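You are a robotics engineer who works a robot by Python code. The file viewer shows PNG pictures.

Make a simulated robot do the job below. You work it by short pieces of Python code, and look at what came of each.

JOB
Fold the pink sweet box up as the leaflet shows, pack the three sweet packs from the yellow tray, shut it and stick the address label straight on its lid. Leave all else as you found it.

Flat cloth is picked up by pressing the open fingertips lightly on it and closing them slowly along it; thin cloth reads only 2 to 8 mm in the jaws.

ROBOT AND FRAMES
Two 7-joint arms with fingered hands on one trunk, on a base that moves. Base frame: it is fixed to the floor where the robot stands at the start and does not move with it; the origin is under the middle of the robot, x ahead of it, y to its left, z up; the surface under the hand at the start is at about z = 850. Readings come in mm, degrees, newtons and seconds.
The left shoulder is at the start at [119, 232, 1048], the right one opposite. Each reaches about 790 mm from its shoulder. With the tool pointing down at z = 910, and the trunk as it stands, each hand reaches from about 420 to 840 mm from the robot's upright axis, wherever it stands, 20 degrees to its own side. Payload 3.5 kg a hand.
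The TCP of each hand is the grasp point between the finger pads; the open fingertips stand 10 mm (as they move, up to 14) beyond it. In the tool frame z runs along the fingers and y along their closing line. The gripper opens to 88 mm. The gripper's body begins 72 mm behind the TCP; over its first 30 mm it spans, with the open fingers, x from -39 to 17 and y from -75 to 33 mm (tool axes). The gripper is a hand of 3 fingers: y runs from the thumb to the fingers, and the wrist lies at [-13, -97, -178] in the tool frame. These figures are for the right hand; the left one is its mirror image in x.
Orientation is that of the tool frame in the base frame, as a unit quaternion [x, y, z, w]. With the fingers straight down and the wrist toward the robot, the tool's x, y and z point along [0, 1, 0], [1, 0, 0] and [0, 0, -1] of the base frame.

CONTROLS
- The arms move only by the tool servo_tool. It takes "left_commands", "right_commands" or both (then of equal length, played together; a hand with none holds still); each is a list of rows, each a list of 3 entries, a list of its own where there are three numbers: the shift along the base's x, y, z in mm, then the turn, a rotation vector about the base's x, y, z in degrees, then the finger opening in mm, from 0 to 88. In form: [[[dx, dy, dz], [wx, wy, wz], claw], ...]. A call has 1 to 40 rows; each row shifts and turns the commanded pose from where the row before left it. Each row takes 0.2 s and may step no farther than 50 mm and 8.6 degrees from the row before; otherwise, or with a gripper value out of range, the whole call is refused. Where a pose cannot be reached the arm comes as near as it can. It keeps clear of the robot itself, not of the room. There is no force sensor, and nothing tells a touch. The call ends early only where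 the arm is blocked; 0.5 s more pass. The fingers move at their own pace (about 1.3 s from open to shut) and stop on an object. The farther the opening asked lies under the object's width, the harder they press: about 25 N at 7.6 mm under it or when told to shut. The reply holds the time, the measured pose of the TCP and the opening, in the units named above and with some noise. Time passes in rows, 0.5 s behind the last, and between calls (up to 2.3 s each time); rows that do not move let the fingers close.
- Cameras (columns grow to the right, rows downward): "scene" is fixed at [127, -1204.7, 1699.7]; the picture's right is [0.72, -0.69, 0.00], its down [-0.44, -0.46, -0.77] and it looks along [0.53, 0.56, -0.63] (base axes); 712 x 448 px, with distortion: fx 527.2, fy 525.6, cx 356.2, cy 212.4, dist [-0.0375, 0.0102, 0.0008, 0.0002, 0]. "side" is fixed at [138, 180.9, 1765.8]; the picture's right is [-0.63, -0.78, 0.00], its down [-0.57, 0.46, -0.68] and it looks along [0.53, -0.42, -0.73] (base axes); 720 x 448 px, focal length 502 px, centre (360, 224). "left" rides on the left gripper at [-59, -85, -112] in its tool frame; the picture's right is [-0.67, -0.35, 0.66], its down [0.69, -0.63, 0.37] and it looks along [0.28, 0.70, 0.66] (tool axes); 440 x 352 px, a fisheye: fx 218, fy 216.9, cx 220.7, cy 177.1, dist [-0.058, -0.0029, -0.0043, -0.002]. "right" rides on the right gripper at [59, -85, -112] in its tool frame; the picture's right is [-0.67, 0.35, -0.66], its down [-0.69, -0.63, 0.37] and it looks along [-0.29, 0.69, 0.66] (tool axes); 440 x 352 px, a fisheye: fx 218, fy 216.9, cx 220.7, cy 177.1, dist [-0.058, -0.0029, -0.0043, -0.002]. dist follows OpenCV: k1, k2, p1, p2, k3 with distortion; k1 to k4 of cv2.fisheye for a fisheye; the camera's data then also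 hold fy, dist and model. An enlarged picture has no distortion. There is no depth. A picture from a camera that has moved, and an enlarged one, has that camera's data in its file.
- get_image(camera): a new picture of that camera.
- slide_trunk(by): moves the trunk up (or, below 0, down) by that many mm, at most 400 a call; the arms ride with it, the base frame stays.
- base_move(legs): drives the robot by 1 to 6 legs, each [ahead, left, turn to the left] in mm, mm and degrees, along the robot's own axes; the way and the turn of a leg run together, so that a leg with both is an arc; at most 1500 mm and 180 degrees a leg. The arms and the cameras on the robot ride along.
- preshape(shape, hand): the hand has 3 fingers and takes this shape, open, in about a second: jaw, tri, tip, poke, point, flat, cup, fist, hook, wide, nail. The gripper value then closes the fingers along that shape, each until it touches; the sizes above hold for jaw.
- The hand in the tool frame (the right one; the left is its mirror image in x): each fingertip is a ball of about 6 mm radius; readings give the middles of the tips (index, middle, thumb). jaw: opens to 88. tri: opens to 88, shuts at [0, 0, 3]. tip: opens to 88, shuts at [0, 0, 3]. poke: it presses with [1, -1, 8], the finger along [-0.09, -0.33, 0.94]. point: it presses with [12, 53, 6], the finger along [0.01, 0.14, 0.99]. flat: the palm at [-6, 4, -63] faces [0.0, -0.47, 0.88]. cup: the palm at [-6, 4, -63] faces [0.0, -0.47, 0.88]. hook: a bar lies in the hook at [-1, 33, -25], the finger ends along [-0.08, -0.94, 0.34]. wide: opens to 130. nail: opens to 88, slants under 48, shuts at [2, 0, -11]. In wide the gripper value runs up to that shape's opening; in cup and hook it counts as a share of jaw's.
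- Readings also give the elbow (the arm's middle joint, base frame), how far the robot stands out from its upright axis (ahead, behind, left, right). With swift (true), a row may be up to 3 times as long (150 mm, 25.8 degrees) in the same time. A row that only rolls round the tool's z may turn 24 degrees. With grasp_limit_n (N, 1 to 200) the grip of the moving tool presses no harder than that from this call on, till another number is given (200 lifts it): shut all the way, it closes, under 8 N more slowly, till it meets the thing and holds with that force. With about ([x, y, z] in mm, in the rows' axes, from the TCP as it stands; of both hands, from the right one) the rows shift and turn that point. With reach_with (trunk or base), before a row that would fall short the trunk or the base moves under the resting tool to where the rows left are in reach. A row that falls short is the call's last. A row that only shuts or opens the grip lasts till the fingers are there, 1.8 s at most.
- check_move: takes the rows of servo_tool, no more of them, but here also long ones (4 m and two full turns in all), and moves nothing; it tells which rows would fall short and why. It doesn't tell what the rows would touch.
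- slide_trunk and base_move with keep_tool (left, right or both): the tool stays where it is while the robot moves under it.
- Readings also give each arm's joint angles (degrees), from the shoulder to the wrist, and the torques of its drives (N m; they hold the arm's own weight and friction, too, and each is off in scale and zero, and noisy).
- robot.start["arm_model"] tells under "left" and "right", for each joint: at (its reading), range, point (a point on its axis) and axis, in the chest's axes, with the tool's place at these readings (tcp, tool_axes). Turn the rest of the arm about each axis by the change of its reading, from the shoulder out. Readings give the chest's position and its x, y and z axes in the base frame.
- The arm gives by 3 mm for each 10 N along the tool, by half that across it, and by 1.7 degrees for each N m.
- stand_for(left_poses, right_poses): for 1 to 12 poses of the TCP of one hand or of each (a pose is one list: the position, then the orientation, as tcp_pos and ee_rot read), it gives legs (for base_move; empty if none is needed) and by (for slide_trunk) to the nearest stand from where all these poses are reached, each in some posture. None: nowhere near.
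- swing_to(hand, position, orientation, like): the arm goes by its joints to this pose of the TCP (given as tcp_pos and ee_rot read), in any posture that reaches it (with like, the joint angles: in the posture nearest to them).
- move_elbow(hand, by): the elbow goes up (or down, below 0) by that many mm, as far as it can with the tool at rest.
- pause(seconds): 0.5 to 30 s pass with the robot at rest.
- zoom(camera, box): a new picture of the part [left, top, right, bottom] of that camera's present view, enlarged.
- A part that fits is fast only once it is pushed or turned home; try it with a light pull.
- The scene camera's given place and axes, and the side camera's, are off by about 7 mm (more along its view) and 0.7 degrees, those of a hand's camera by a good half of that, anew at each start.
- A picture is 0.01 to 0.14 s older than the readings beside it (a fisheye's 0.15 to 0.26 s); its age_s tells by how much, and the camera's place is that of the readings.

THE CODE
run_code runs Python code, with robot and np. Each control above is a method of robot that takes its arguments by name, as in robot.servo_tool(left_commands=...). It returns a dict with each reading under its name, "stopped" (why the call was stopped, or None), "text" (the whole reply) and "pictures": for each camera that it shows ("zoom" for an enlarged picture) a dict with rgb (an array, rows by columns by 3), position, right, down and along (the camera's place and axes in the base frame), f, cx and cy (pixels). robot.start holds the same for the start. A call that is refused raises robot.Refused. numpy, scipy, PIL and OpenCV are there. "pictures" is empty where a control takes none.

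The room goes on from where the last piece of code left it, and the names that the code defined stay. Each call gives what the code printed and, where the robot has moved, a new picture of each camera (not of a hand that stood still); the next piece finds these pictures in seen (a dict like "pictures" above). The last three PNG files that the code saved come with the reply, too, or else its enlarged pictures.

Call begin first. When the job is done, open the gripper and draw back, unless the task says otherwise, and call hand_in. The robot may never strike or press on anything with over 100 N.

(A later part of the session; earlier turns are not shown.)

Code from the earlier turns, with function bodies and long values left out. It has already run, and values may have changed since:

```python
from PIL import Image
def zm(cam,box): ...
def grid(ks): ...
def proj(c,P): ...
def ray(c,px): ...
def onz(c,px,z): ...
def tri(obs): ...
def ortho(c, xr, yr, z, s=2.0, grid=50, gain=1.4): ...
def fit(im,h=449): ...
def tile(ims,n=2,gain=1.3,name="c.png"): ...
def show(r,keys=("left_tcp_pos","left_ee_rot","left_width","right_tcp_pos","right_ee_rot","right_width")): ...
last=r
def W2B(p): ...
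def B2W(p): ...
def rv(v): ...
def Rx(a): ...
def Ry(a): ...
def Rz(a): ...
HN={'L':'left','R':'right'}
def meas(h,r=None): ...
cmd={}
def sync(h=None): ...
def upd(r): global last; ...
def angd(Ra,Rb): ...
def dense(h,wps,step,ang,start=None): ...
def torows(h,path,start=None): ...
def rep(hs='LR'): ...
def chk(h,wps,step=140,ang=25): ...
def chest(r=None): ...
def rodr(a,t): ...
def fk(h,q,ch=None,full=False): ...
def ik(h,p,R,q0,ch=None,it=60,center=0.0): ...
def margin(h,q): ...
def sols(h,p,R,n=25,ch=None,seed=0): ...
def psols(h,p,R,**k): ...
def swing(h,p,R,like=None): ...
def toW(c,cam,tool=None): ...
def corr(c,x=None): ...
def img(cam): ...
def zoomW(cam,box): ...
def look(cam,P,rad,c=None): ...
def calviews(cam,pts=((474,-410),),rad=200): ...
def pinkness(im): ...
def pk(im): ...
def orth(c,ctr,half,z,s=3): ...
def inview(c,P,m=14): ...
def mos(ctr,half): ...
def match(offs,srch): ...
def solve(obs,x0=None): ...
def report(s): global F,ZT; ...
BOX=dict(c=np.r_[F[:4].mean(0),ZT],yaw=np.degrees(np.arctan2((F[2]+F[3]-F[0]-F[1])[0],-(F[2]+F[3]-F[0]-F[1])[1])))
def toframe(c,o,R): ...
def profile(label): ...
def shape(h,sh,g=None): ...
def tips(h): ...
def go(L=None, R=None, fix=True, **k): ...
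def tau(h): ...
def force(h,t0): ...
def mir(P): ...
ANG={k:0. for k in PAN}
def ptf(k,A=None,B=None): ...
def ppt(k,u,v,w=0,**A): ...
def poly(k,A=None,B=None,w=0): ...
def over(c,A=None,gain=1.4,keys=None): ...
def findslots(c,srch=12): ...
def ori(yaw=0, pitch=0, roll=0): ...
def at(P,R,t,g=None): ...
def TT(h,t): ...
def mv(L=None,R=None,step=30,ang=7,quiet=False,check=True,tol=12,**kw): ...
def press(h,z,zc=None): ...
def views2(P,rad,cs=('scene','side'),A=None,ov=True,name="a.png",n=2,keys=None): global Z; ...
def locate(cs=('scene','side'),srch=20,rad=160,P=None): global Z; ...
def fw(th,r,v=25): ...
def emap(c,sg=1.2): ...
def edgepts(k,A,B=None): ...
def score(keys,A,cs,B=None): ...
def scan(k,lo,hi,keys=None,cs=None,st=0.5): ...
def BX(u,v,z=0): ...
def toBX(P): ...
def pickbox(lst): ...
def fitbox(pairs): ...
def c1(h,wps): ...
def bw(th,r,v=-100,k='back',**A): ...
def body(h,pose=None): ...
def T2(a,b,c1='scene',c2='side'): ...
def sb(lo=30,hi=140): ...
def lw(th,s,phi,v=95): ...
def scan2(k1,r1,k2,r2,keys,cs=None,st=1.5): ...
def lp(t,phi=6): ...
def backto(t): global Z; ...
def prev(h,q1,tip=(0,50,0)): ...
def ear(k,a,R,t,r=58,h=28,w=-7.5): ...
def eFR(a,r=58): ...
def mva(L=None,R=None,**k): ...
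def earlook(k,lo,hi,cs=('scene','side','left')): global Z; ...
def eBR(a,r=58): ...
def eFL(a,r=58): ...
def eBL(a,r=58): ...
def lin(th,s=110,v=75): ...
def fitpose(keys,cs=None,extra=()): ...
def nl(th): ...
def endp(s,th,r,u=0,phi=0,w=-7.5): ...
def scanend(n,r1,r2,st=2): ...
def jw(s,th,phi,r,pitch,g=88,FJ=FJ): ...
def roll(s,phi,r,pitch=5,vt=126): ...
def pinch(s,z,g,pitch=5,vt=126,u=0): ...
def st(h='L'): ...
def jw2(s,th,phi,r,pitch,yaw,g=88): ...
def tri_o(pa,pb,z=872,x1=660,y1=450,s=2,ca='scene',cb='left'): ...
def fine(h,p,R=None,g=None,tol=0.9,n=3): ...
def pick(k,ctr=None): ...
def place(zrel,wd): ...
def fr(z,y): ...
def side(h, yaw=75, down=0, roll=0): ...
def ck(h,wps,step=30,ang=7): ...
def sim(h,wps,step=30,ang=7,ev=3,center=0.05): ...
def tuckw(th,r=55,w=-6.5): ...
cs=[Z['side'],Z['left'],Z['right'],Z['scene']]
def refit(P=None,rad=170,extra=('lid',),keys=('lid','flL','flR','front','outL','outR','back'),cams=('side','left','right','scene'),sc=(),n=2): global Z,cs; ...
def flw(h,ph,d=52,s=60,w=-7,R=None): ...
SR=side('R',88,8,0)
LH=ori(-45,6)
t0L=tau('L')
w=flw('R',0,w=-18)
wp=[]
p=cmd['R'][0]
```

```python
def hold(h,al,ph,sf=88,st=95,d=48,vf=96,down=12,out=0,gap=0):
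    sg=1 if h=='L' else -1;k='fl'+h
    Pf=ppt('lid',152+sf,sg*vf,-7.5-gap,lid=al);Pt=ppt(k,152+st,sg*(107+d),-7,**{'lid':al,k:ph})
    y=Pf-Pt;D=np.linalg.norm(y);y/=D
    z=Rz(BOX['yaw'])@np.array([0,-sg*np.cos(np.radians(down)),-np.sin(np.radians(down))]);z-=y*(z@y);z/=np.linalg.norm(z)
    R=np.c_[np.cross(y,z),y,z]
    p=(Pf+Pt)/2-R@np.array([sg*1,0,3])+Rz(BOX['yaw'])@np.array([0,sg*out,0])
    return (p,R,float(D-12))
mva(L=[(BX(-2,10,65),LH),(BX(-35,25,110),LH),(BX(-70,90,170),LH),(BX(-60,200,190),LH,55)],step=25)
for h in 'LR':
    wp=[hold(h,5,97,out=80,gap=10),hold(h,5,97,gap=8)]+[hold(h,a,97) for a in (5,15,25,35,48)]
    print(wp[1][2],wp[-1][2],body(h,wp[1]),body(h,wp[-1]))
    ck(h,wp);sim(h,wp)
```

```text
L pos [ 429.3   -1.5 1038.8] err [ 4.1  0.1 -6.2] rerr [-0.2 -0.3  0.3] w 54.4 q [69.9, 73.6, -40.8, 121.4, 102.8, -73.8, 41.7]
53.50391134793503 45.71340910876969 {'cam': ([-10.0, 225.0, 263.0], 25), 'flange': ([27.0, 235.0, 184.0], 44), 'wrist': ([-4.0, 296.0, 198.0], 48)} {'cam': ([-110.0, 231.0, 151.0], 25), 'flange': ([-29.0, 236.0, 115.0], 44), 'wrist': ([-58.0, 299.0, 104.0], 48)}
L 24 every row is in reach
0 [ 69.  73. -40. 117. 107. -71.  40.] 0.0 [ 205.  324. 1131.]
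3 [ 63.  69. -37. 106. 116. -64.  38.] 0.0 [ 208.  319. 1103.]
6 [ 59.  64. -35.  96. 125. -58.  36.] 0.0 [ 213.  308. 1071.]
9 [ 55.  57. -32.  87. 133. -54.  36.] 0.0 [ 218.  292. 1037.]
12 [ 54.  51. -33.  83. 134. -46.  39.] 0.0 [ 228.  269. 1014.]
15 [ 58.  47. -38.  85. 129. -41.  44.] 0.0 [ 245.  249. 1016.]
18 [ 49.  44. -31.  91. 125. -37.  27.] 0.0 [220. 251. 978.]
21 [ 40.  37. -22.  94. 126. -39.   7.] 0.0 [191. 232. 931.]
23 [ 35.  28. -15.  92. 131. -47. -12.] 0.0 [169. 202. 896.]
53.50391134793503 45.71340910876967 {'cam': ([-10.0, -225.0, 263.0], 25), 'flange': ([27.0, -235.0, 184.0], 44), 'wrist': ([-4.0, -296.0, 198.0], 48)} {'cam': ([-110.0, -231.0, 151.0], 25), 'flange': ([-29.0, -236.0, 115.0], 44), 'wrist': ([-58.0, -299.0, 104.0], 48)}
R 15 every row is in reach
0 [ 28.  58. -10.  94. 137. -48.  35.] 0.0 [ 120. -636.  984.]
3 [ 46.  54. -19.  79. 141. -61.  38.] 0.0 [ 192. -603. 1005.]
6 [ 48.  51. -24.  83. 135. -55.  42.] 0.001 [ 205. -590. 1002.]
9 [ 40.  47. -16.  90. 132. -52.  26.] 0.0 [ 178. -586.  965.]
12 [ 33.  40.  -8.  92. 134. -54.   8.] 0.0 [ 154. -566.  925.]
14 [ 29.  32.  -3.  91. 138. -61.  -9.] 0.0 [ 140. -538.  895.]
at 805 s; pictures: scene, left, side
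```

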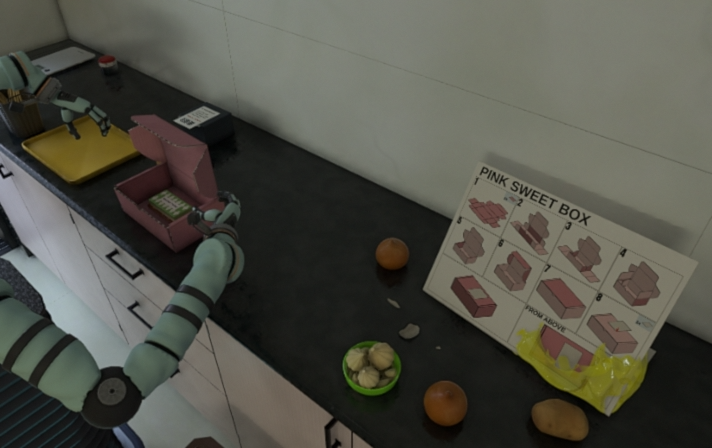

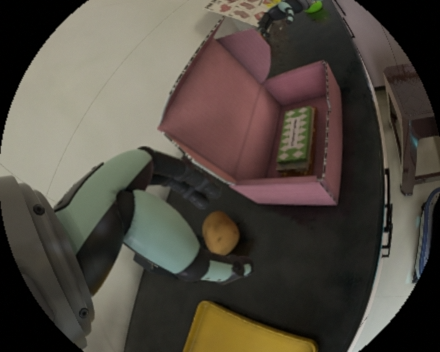

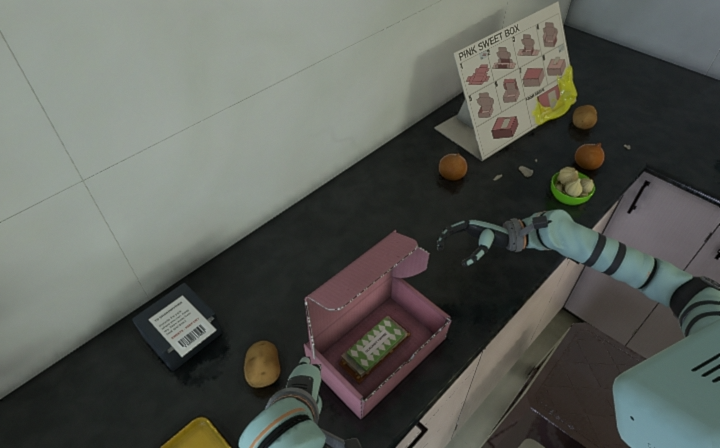

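```python
HD=dict(down=17)
go(L=[hold('L',5,97,out=90,gap=8,**HD),hold('L',5,97,out=50,gap=8,**HD)],R=[hold('R',5,97,out=90,gap=8,**HD),hold('R',5,97,out=50,gap=8,**HD)],step=25)
print(B2W(last['left_elbow']),B2W(last['right_elbow']))
for h in 'LR': print([toBX(t).round(1) for t in tips(h)])
refit(keys=('lid','tuck','flL','flR','front','outL','outR','back'),n=2)
```

```text
L pos [ 540.   -50.2 1022.7] err [-1.7 -0.8 -1.2] rerr [-0.2 -0.3  0.3] w 53.7 q [55.9, 52.9, -34.6, 86.6, 128.7, -46.0, 43.7]
R pos [ 534.4 -359.1 1025.3] err [-1.  -0.6  1.4] rerr [-0.4  0.2  0.1] w 54.8 q [47.4, 56.6, -20.5, 82.2, 136.7, -61.1, 41.3]
[ 230.27704536  275.99746807 1026.5       ] [ 189.5759038  -611.19400905 1017.        ]
[array([ 86.9, 142.3, 169.7]), array([ 88.1, 147.7, 156.5]), array([ 23. , 158. , 167.9])]
[array([  88.1, -143.3,  172.1]), array([  86.7, -149.7,  159. ]), array([  23.5, -158.9,  171.5])]
BOX [ 481.2 -202.6] -1.08 {'lid': np.float64(4.9)} score 53.7
BOX [ 481.3 -202.6] -1.15 {'lid': np.float64(4.9)} score 53.7
at 810 s; pictures: scene, right, left, side, a.png
```

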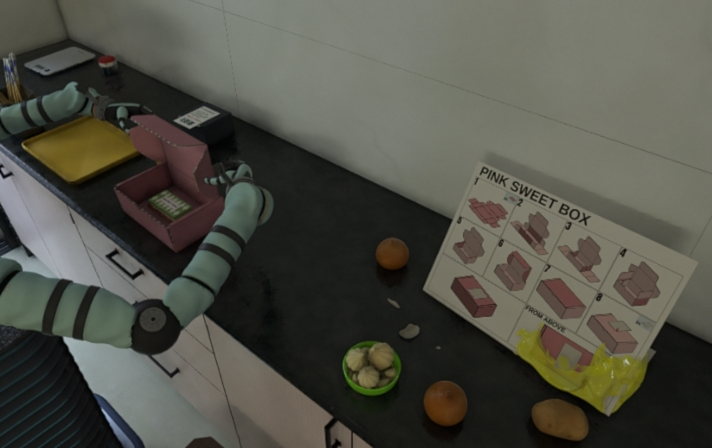

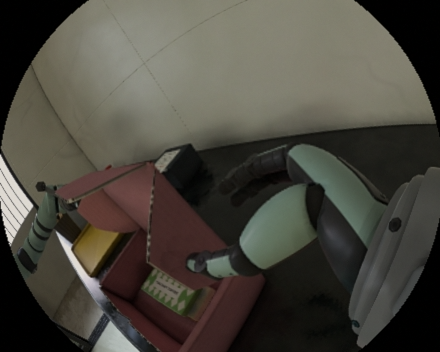

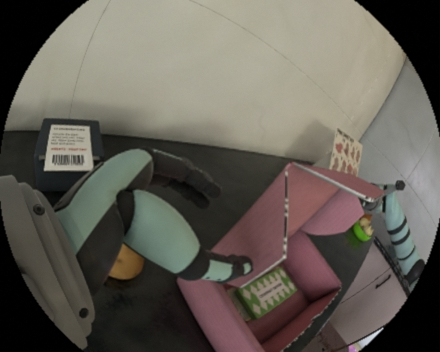

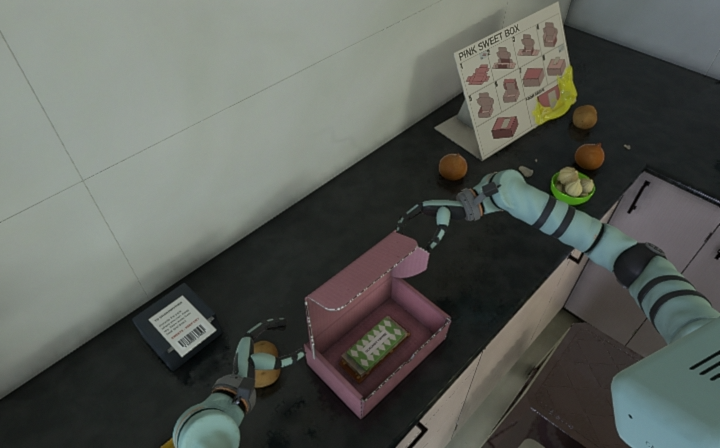

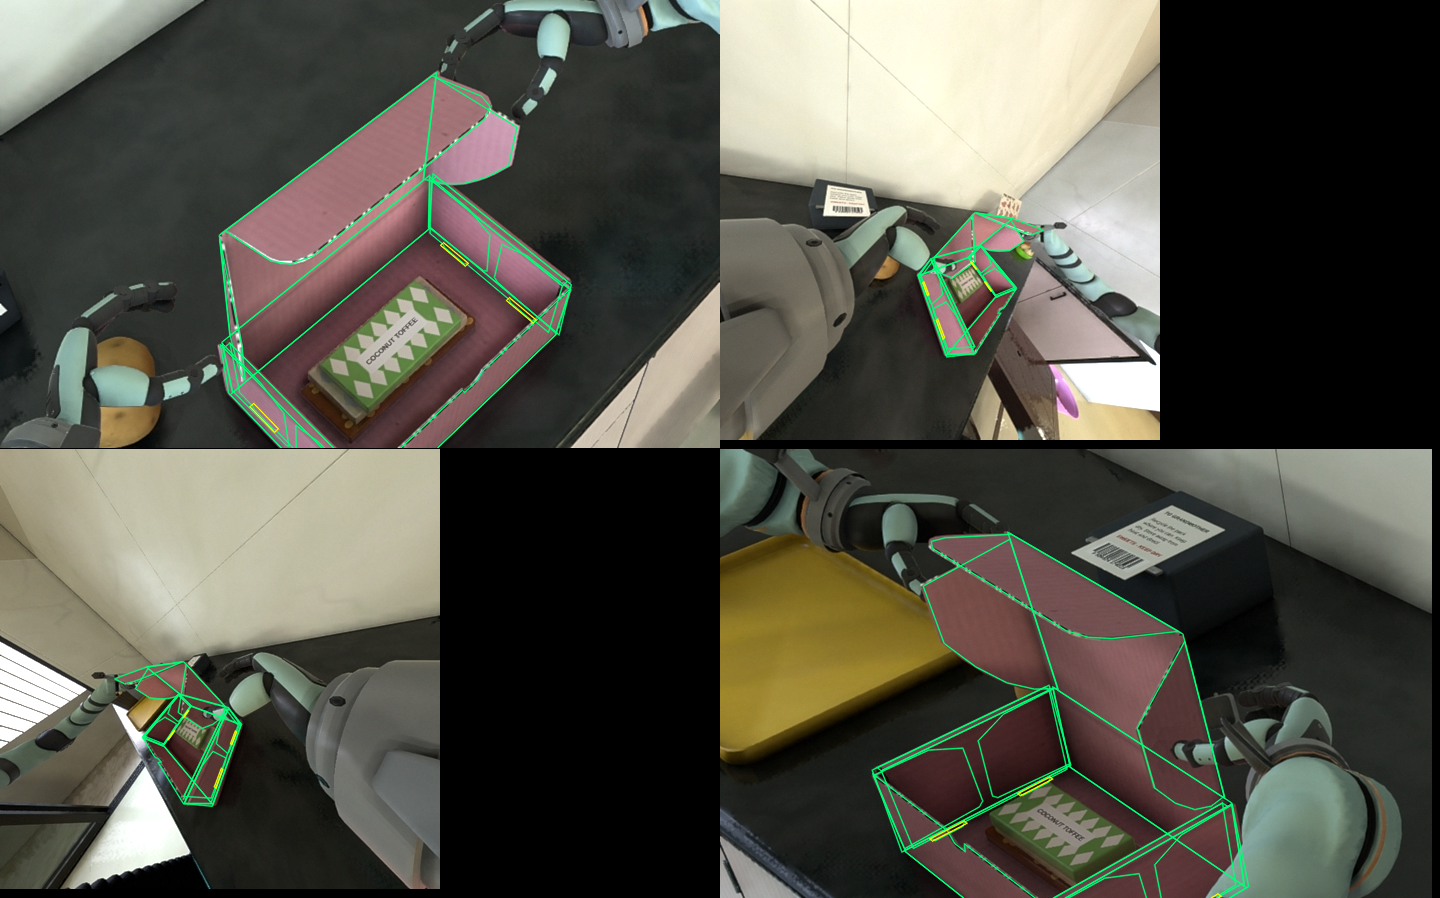

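```python
def both(f,args,n=1,**k):
    return mva(L=[f('L',*a)+(n,) for a in args],R=[f('R',*a)+(n,) for a in args],**k)
both(lambda h,o:hold(h,5,97,out=o,gap=8,**HD),[(o,) for o in (43,36,30,25,20,15,10,5,0)],step=12)
for h in 'LR': print([toBX(t).round(1) for t in tips(h)])
ANG['flL']=ANG['flR']=96
refit(keys=('lid','tuck','front','outL','outR','back'),sc=[('flR',80,110),('flL',80,110)],n=1)
```

```text
L pos [ 539.4  -97.4 1025.6] err [-1.3  1.9  1.7] rerr [ 0.1 -0.  -0.4] w 53.8 q [60.4, 49.5, -39.7, 87.5, 121.7, -41.3, 49.3]
R pos [ 541.4 -308.1 1023.5] err [ 4.9  0.3 -0.4] rerr [ 0.1 -0.3  0. ] w 52.8 q [50.2, 53.1, -24.6, 85.2, 129.3, -54.6, 44.7]
[array([ 87. ,  94.6, 172.4]), array([ 88.3, 100.1, 159.2]), array([ 22.1, 110.7, 171.7])]
[array([ 93.9, -92.3, 170.7]), array([ 92.6, -98.6, 157.5]), array([  28.8, -108.8,  169.3])]
BOX [ 481.7 -204.1] -0.86 {'lid': np.float64(4.1)} score 50.4
flR 99.0 each [('side', 98.5, np.float32(1.7)), ('left', 96.0, np.float32(1.1)), ('right', 95.0, np.float32(1.3)), ('scene', 103.0, np.float32(1.7))]
flL 91.0 each [('side', 91.5, np.float32(2.2)), ('left', 89.0, np.float32(1.4)), ('right', 92.5, np.float32(1.1)), ('scene', 89.0, np.float32(1.7))]
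at 813 s; pictures: scene, right, left, side, a.png
```

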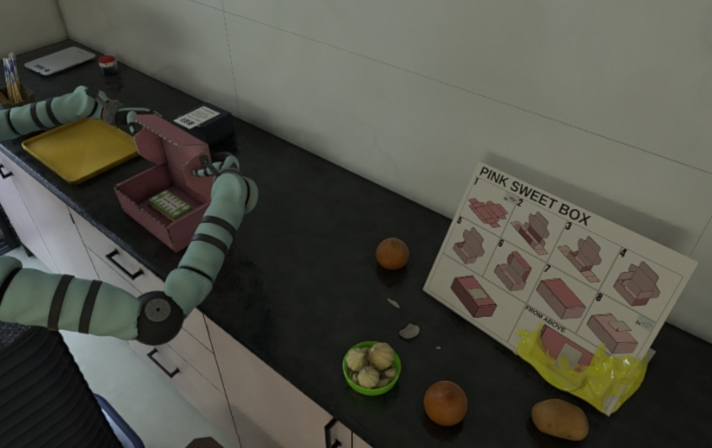

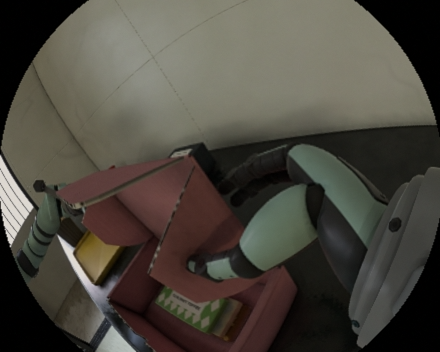

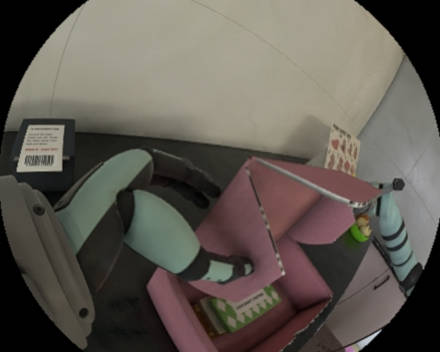

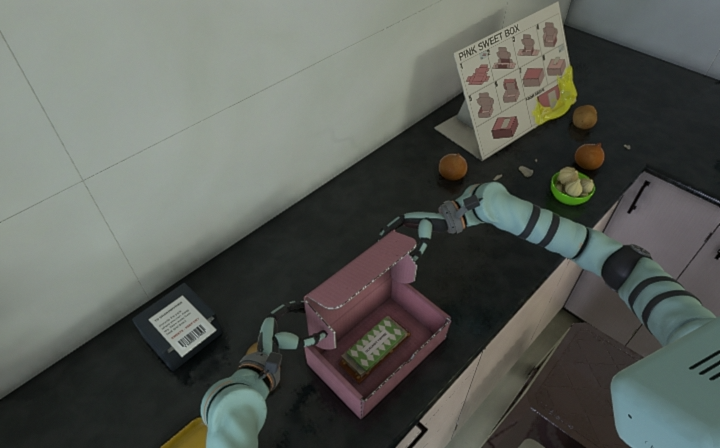

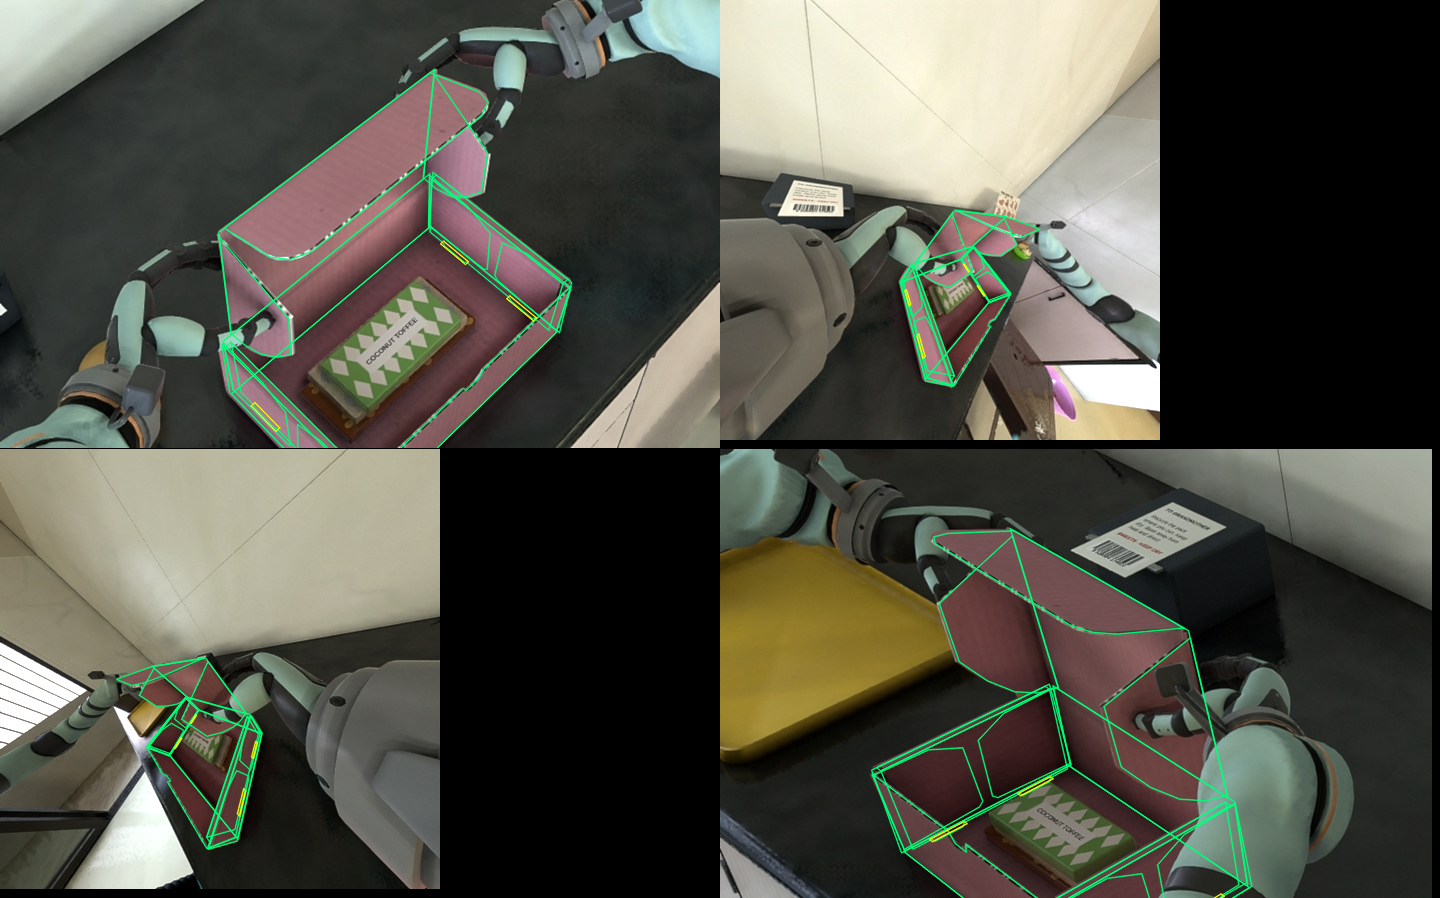

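```python
both(lambda h,a:hold(h,a,98,gap=0,**HD),[(5,)],n=3,step=12)
upd(robot.pause(seconds=0.6))
both(lambda h,a:hold(h,a,98,gap=0,**HD),[(a,) for a in (8,11,14,17,20)],step=12)
for h in 'LR': print([toBX(t).round(1) for t in tips(h)])
ANG['flL']=ANG['flR']=96;ANG['lid']=17
refit(keys=('lid','tuck','front','outL','outR','back'),sc=[('flR',80,110),('flL',80,110)],n=2)
```

```text
L pos [ 537.9 -101.6 1022.3] err [ 1.3 -0.9 -1.4] rerr [-0.1  0.1  0.3] w 45.6 q [60.6, 49.7, -40.7, 88.1, 120.8, -40.4, 51.2]
R pos [ 532.8 -309.2 1023.7] err [-0.7 -0.2 -0. ] rerr [-0.2 -0.3 -0.2] w 45.4 q [49.5, 54.3, -24.7, 86.9, 129.7, -54.9, 46.0]
L pos [ 513.8 -100.8 1014.5] err [ 0.3 -0.4  0.1] rerr [ 0.5 -0.  -0.1] w 45.6 q [52.2, 49.2, -35.4, 95.9, 115.3, -32.6, 36.0]
R pos [ 509.9 -308.3 1014.8] err [-0.5  0.4  0.4] rerr [-0.   0.3 -0.3] w 46.8 q [40.1, 50.9, -16.8, 94.3, 125.9, -49.1, 31.0]
[array([ 57.1,  93.3, 168. ]), array([ 61. ,  97.4, 155.5]), array([  2.7, 106.6, 153.6])]
[array([ 56. , -92.6, 169.7]), array([ 60. , -98. , 155.5]), array([   1.1, -107.8,  153.9])]
BOX [ 481.6 -205.4] -0.81 {'lid': 17.2} score 50.3
BOX [ 481.6 -205.4] -0.82 {'lid': 17.2} score 50.3
flR 93.5 each [('side', 91.0, np.float32(1.3)), ('left', 91.5, np.float32(1.1)), ('right', 98.5, np.float32(1.3)), ('scene', 106.0, np.float32(1.3))]
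flL 94.0 each [('side', 95.0, np.float32(1.5)), ('left', 92.5, np.float32(1.4)), ('right', 86.5, np.float32(1.0)), ('scene', 92.5, np.float32(1.6))]
at 816 s; pictures: scene, right, left, side, a.png
```

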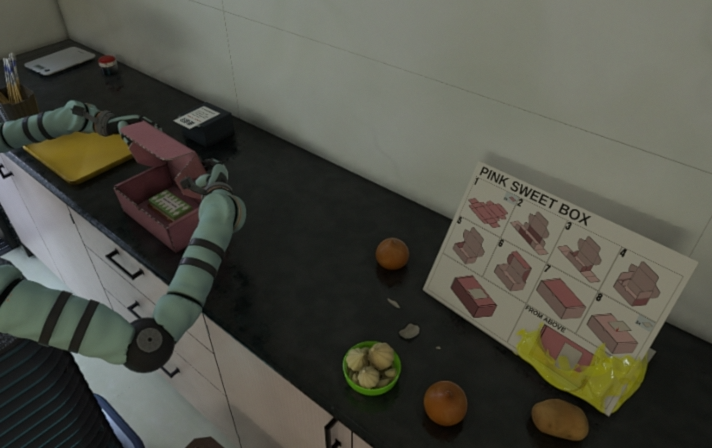

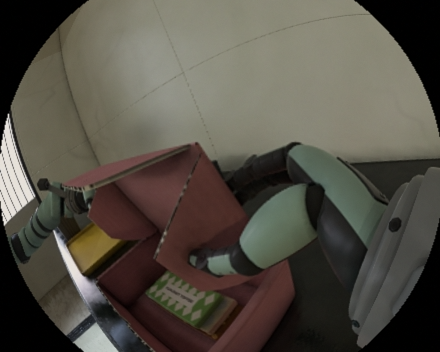

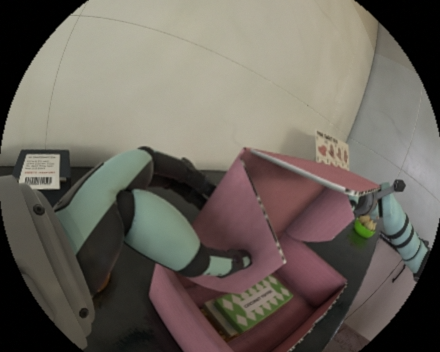

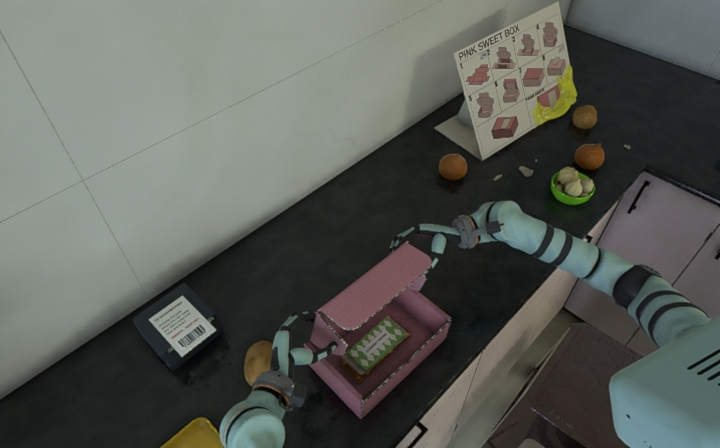

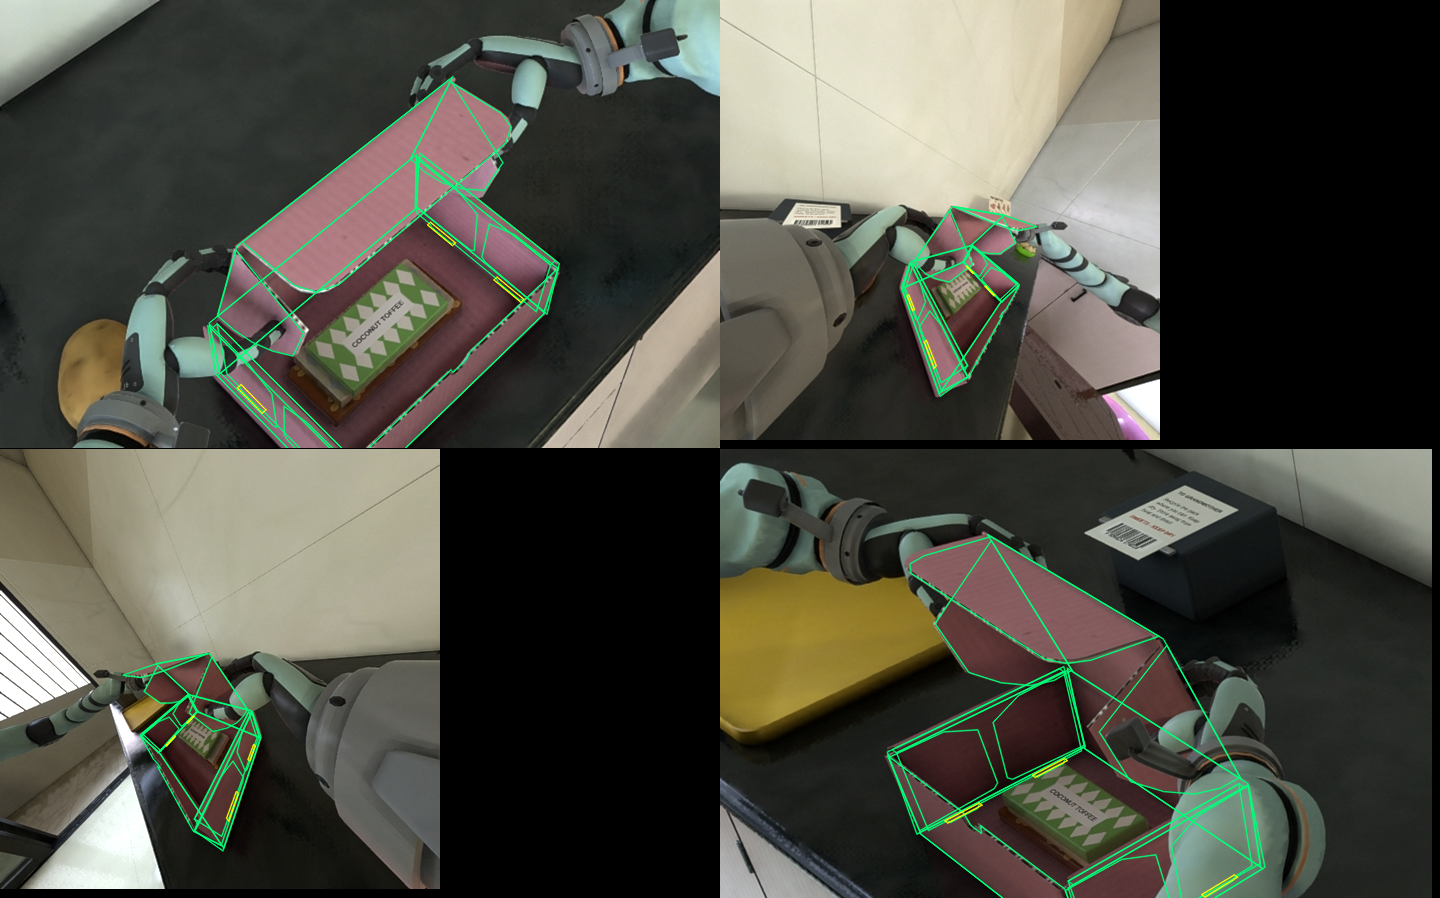

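```python
BOX['c'][1]=-204.3
both(lambda h,a:hold(h,a,98,gap=-1,**HD),[(a,) for a in (23,26,29,32,34,36)],step=12)
for h in 'LR': print([toBX(t).round(1) for t in tips(h)])
ANG['flL']=ANG['flR']=96;ANG['lid']=34
refit(P=BX(20,0,110),keys=('lid','tuck','front','outL','outR','back'),sc=[('flR',80,110),('flL',80,110)],n=1,rad=140)
```

```text
L pos [ 491.9  -98.  1000. ] err [-0.1  2.3  2.1] rerr [-0.3 -0.1  0.1] w 44.5 q [40.2, 40.5, -24.4, 98.9, 117.6, -33.3, 11.4]
R pos [ 488.6 -309.6  997.3] err [-0.4 -1.  -0.6] rerr [-0.2  0.3  0.3] w 44.0 q [31.7, 42.1, -8.0, 96.5, 128.2, -51.3, 10.0]
[array([ 31.3,  96.2, 160. ]), array([ 37.6, 100. , 148.8]), array([-16.4, 109.2, 131.7])]
[array([ 30.8, -95.7, 157.8]), array([ 37. , -98.4, 146.1]), array([ -16.9, -108.8,  129. ])]
BOX [ 478. -200.] -1.05 {'lid': 32.2} score 51.9
flR 94.5 each [('side', 106.0, np.float32(1.0)), ('left', 93.0, np.float32(1.1)), ('right', 91.5, np.float32(1.6)), ('scene', 95.0, np.float32(1.4))]
flL 100.0 each [('side', 101.5, np.float32(1.4)), ('left', 96.0, np.float32(1.3)), ('right', 94.0, np.float32(1.1)), ('scene', 107.5, np.float32(1.3))]
at 818 s; pictures: scene, right, left, side, a.png
```

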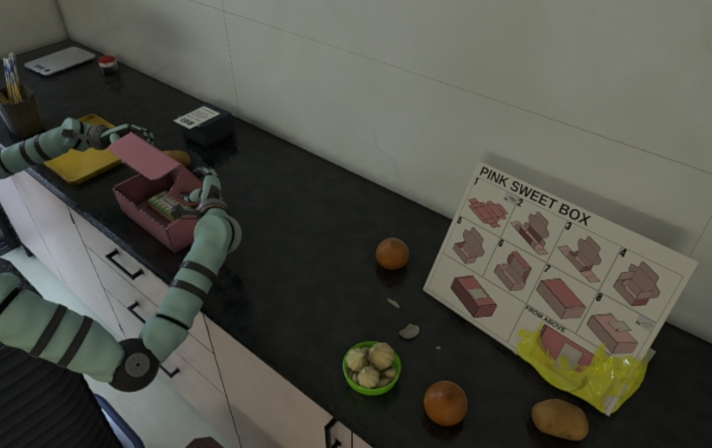

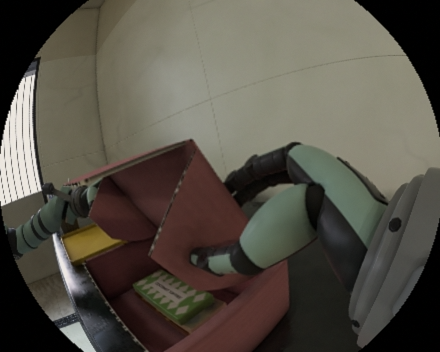

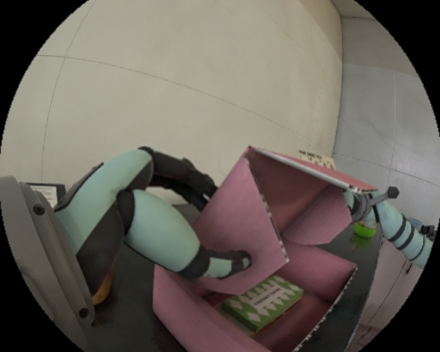

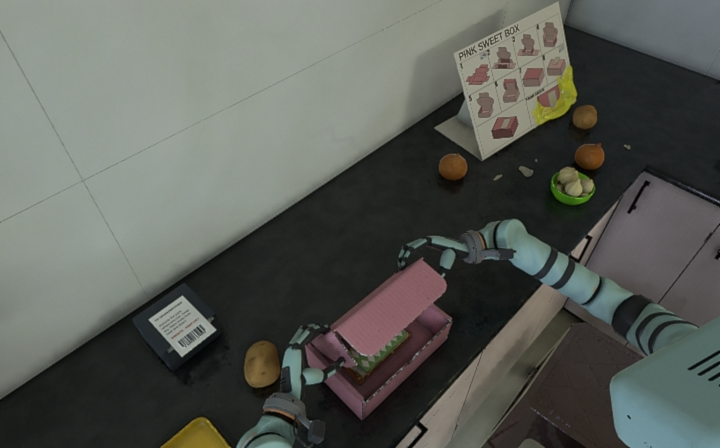

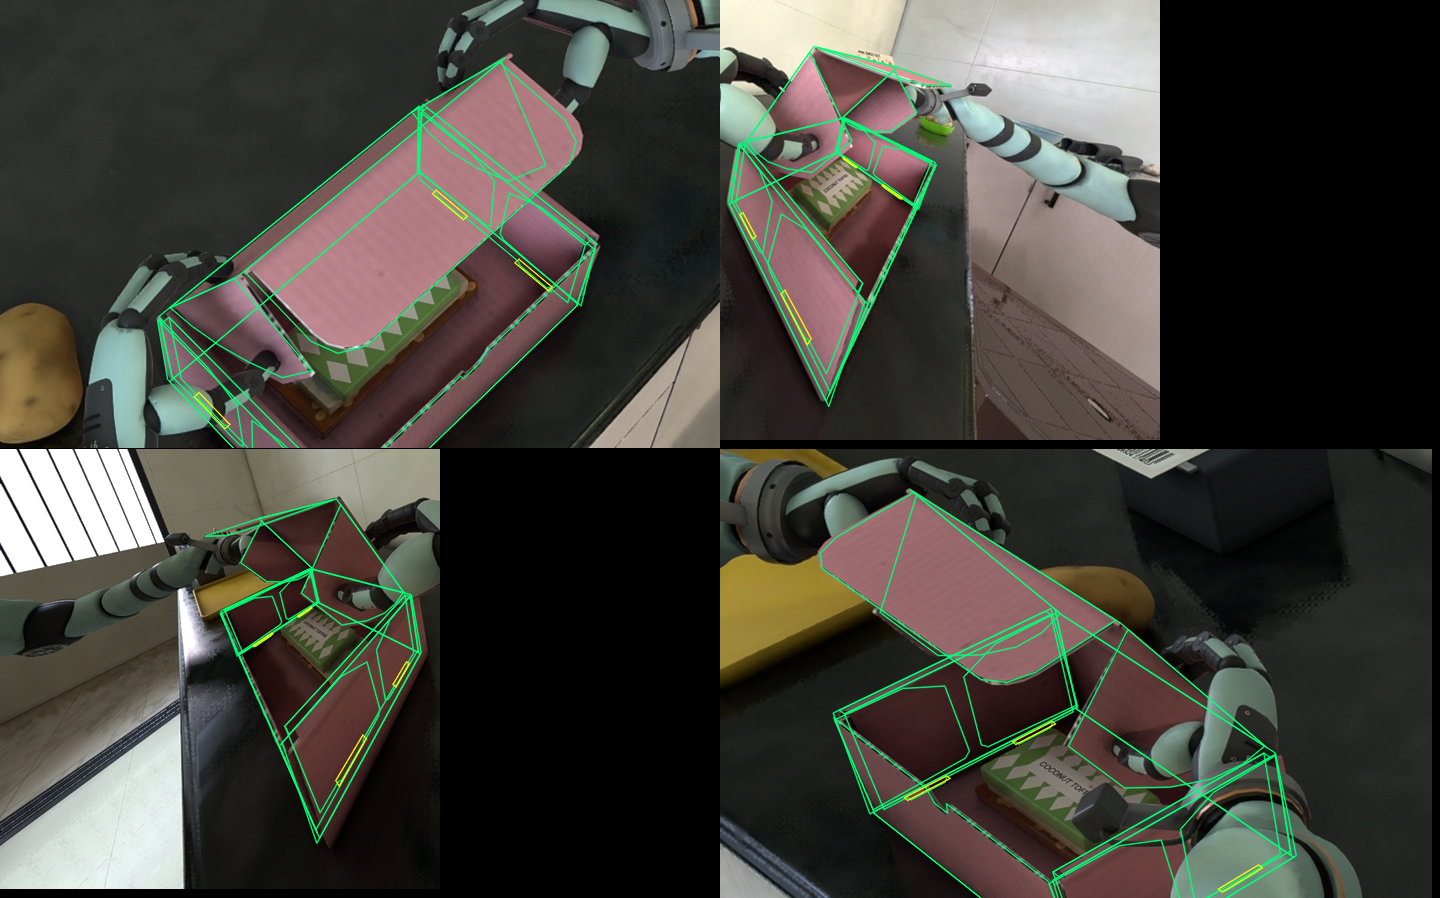

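```python
BOX['c'][1]=-203.3
both(lambda h,a:hold(h,a,98,gap=-2,**HD),[(a,) for a in (37,40,43,46,49,52)],step=12)
for h in 'LR': print([toBX(t).round(1) for t in tips(h)],B2W(last[HN[h]+'_elbow']))
ANG['flL']=ANG['flR']=96;ANG['lid']=49
refit(P=BX(0,0,100),keys=('lid','tuck','front','outL','outR','back'),sc=[('flR',80,110),('flL',80,110)],n=1,rad=140)
tile([c['rgb'] for c in cs],2,1.4,'b.png')
```

```text
L pos [472.8 -99.8 973.1] err [-0.2 -0.9 -2.9] rerr [0.2 0.  0.1] w 43.8 q [31.7, 28.1, -14.5, 96.7, 126.2, -44.4, -15.0]
R pos [ 467.8 -306.1  975.5] err [-1.3  1.4 -0.5] rerr [ 0.3 -0.3  0.2] w 43.1 q [26.2, 30.7, -0.6, 94.8, 134.9, -59.8, -12.2]
[array([ 10.3,  93. , 138.7]), array([ 19.3,  96.7, 129.2]), array([-27.7, 107.8,  99.3])] [157.72863042 205.73419537 885.8       ]
[array([  7.5, -93.2, 140.8]), array([ 17.9, -95.8, 132.2]), array([ -29.9, -105.7,  102. ])] [ 124.86339251 -533.02073432  882.1       ]
BOX [ 474. -204.] -1.54 {'lid': 50.9} score 50.7
flR 104.5 each [('side', 91.5, np.float32(1.1)), ('left', 97.5, np.float32(1.1)), ('right', 102.0, np.float32(1.4)), ('scene', 106.0, np.float32(1.5))]
flL 96.0 each [('side', 100.0, np.float32(1.3)), ('left', 95.5, np.float32(1.3)), ('right', 83.5, np.float32(1.1)), ('scene', 109.5, np.float32(1.0))]
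at 819 s; pictures: scene, right, left, side, a.png, b.png
```

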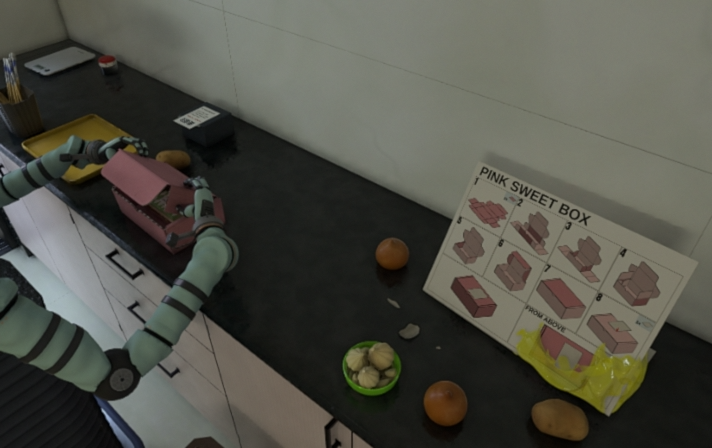

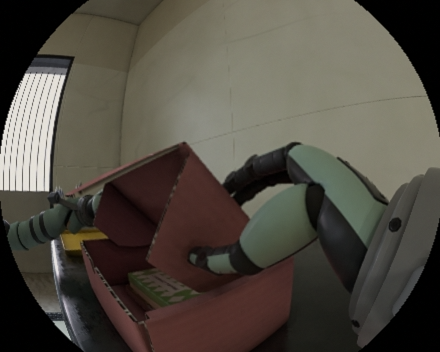

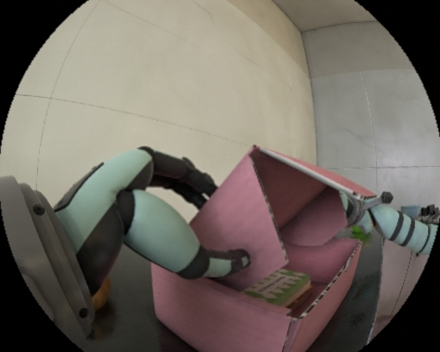

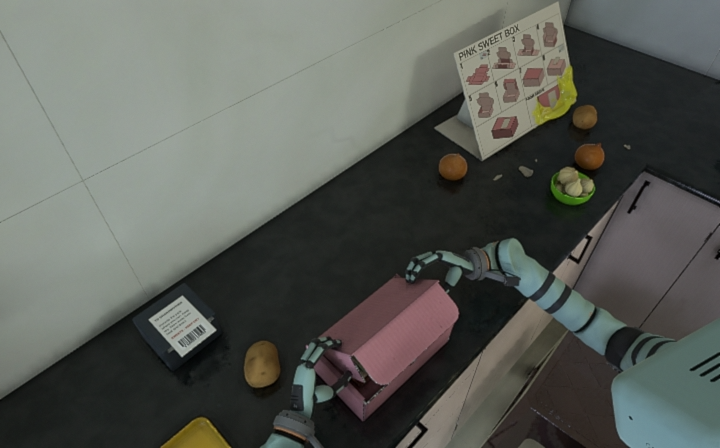

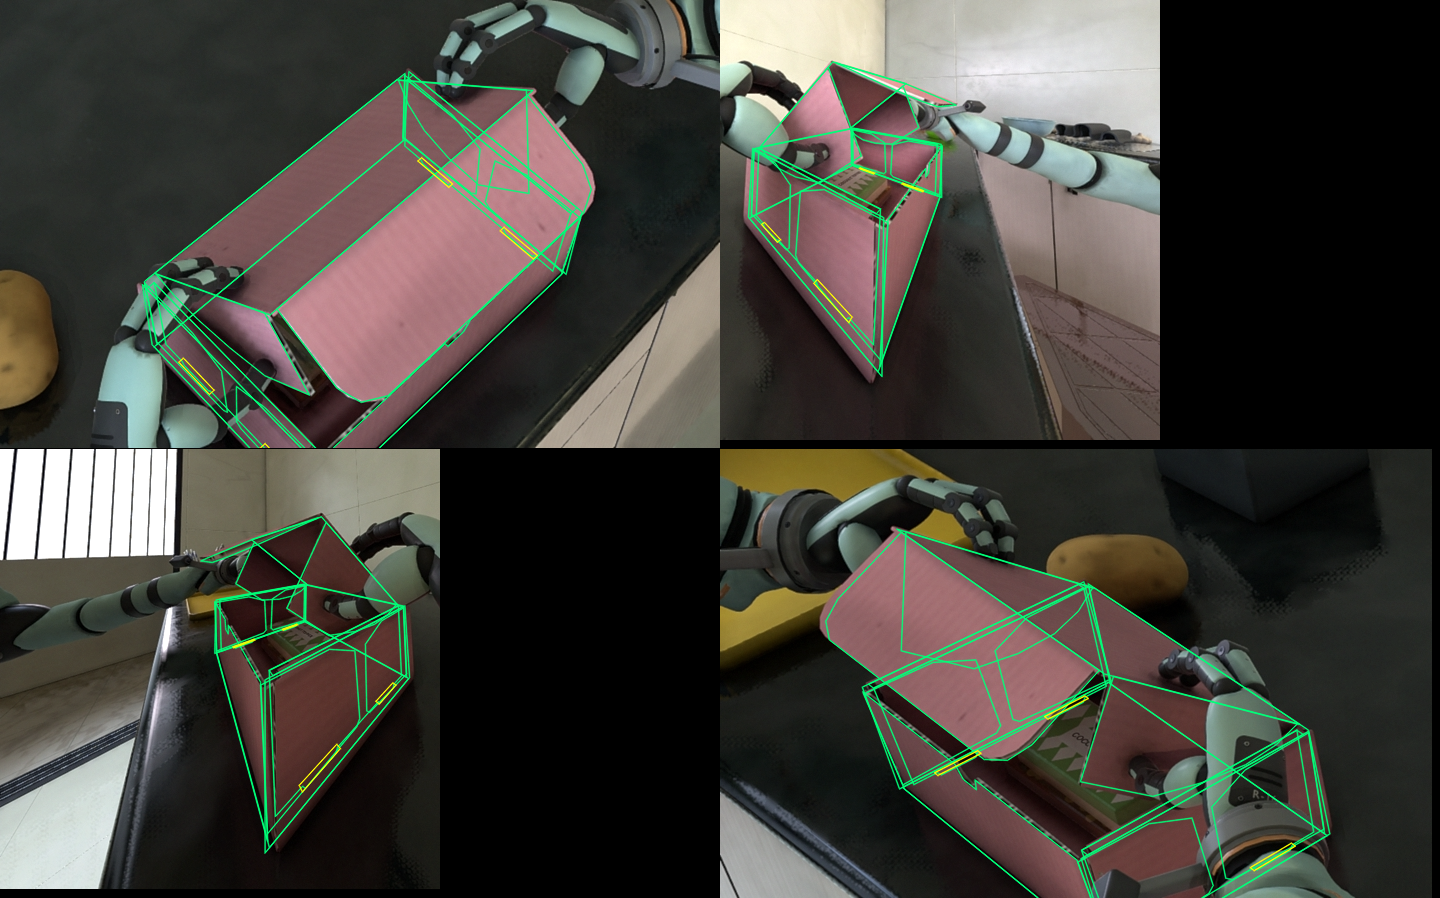

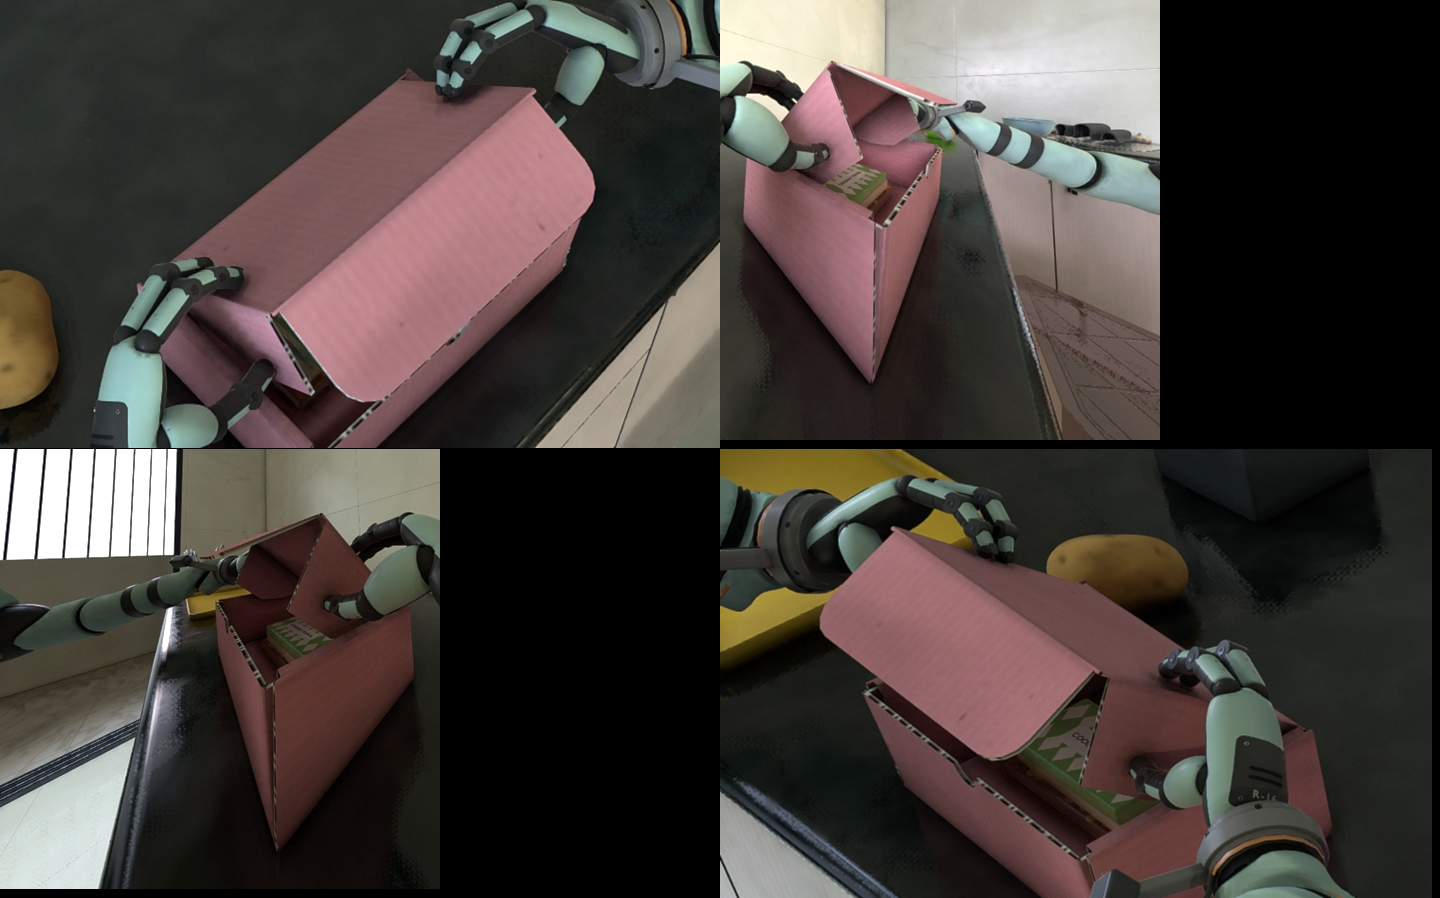

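```python
p,R=meas('R');mva(R=[(p+[0,-12,3],R),(p+[3,-30,10],R),(p+[0,-80,35],R)],step=8)
p,R=meas('L');mva(L=[(p+[1,8,3],R),(p+[4,14,9],R)],step=4)
upd(robot.pause(seconds=1))
ANG['flL']=ANG['flR']=89
refit(P=BX(0,0,100),keys=('lid','tuck','front','outL','outR','back'),n=1,rad=140)
tile([c['rgb'] for c in cs],2,1.4,'a.png')
```

```text
R pos [ 467.4 -386.1 1010.6] err [-0.5 -0.   0.1] rerr [ 0.   0.1 -0.1] w 42.9 q [26.3, 40.1, 5.5, 90.9, 146.9, -67.6, -9.3]
L pos [476.3 -85.7 983.5] err [ 0.6 -0.9  1.9] rerr [0. 0. 0.] w 43.4 q [32.3, 29.9, -13.3, 96.5, 127.8, -45.7, -13.5]
BOX [ 474.1 -204.6] -1.46 {'lid': 44.5} score 50.3
at 825 s; pictures: scene, right, left, side, a.png
```

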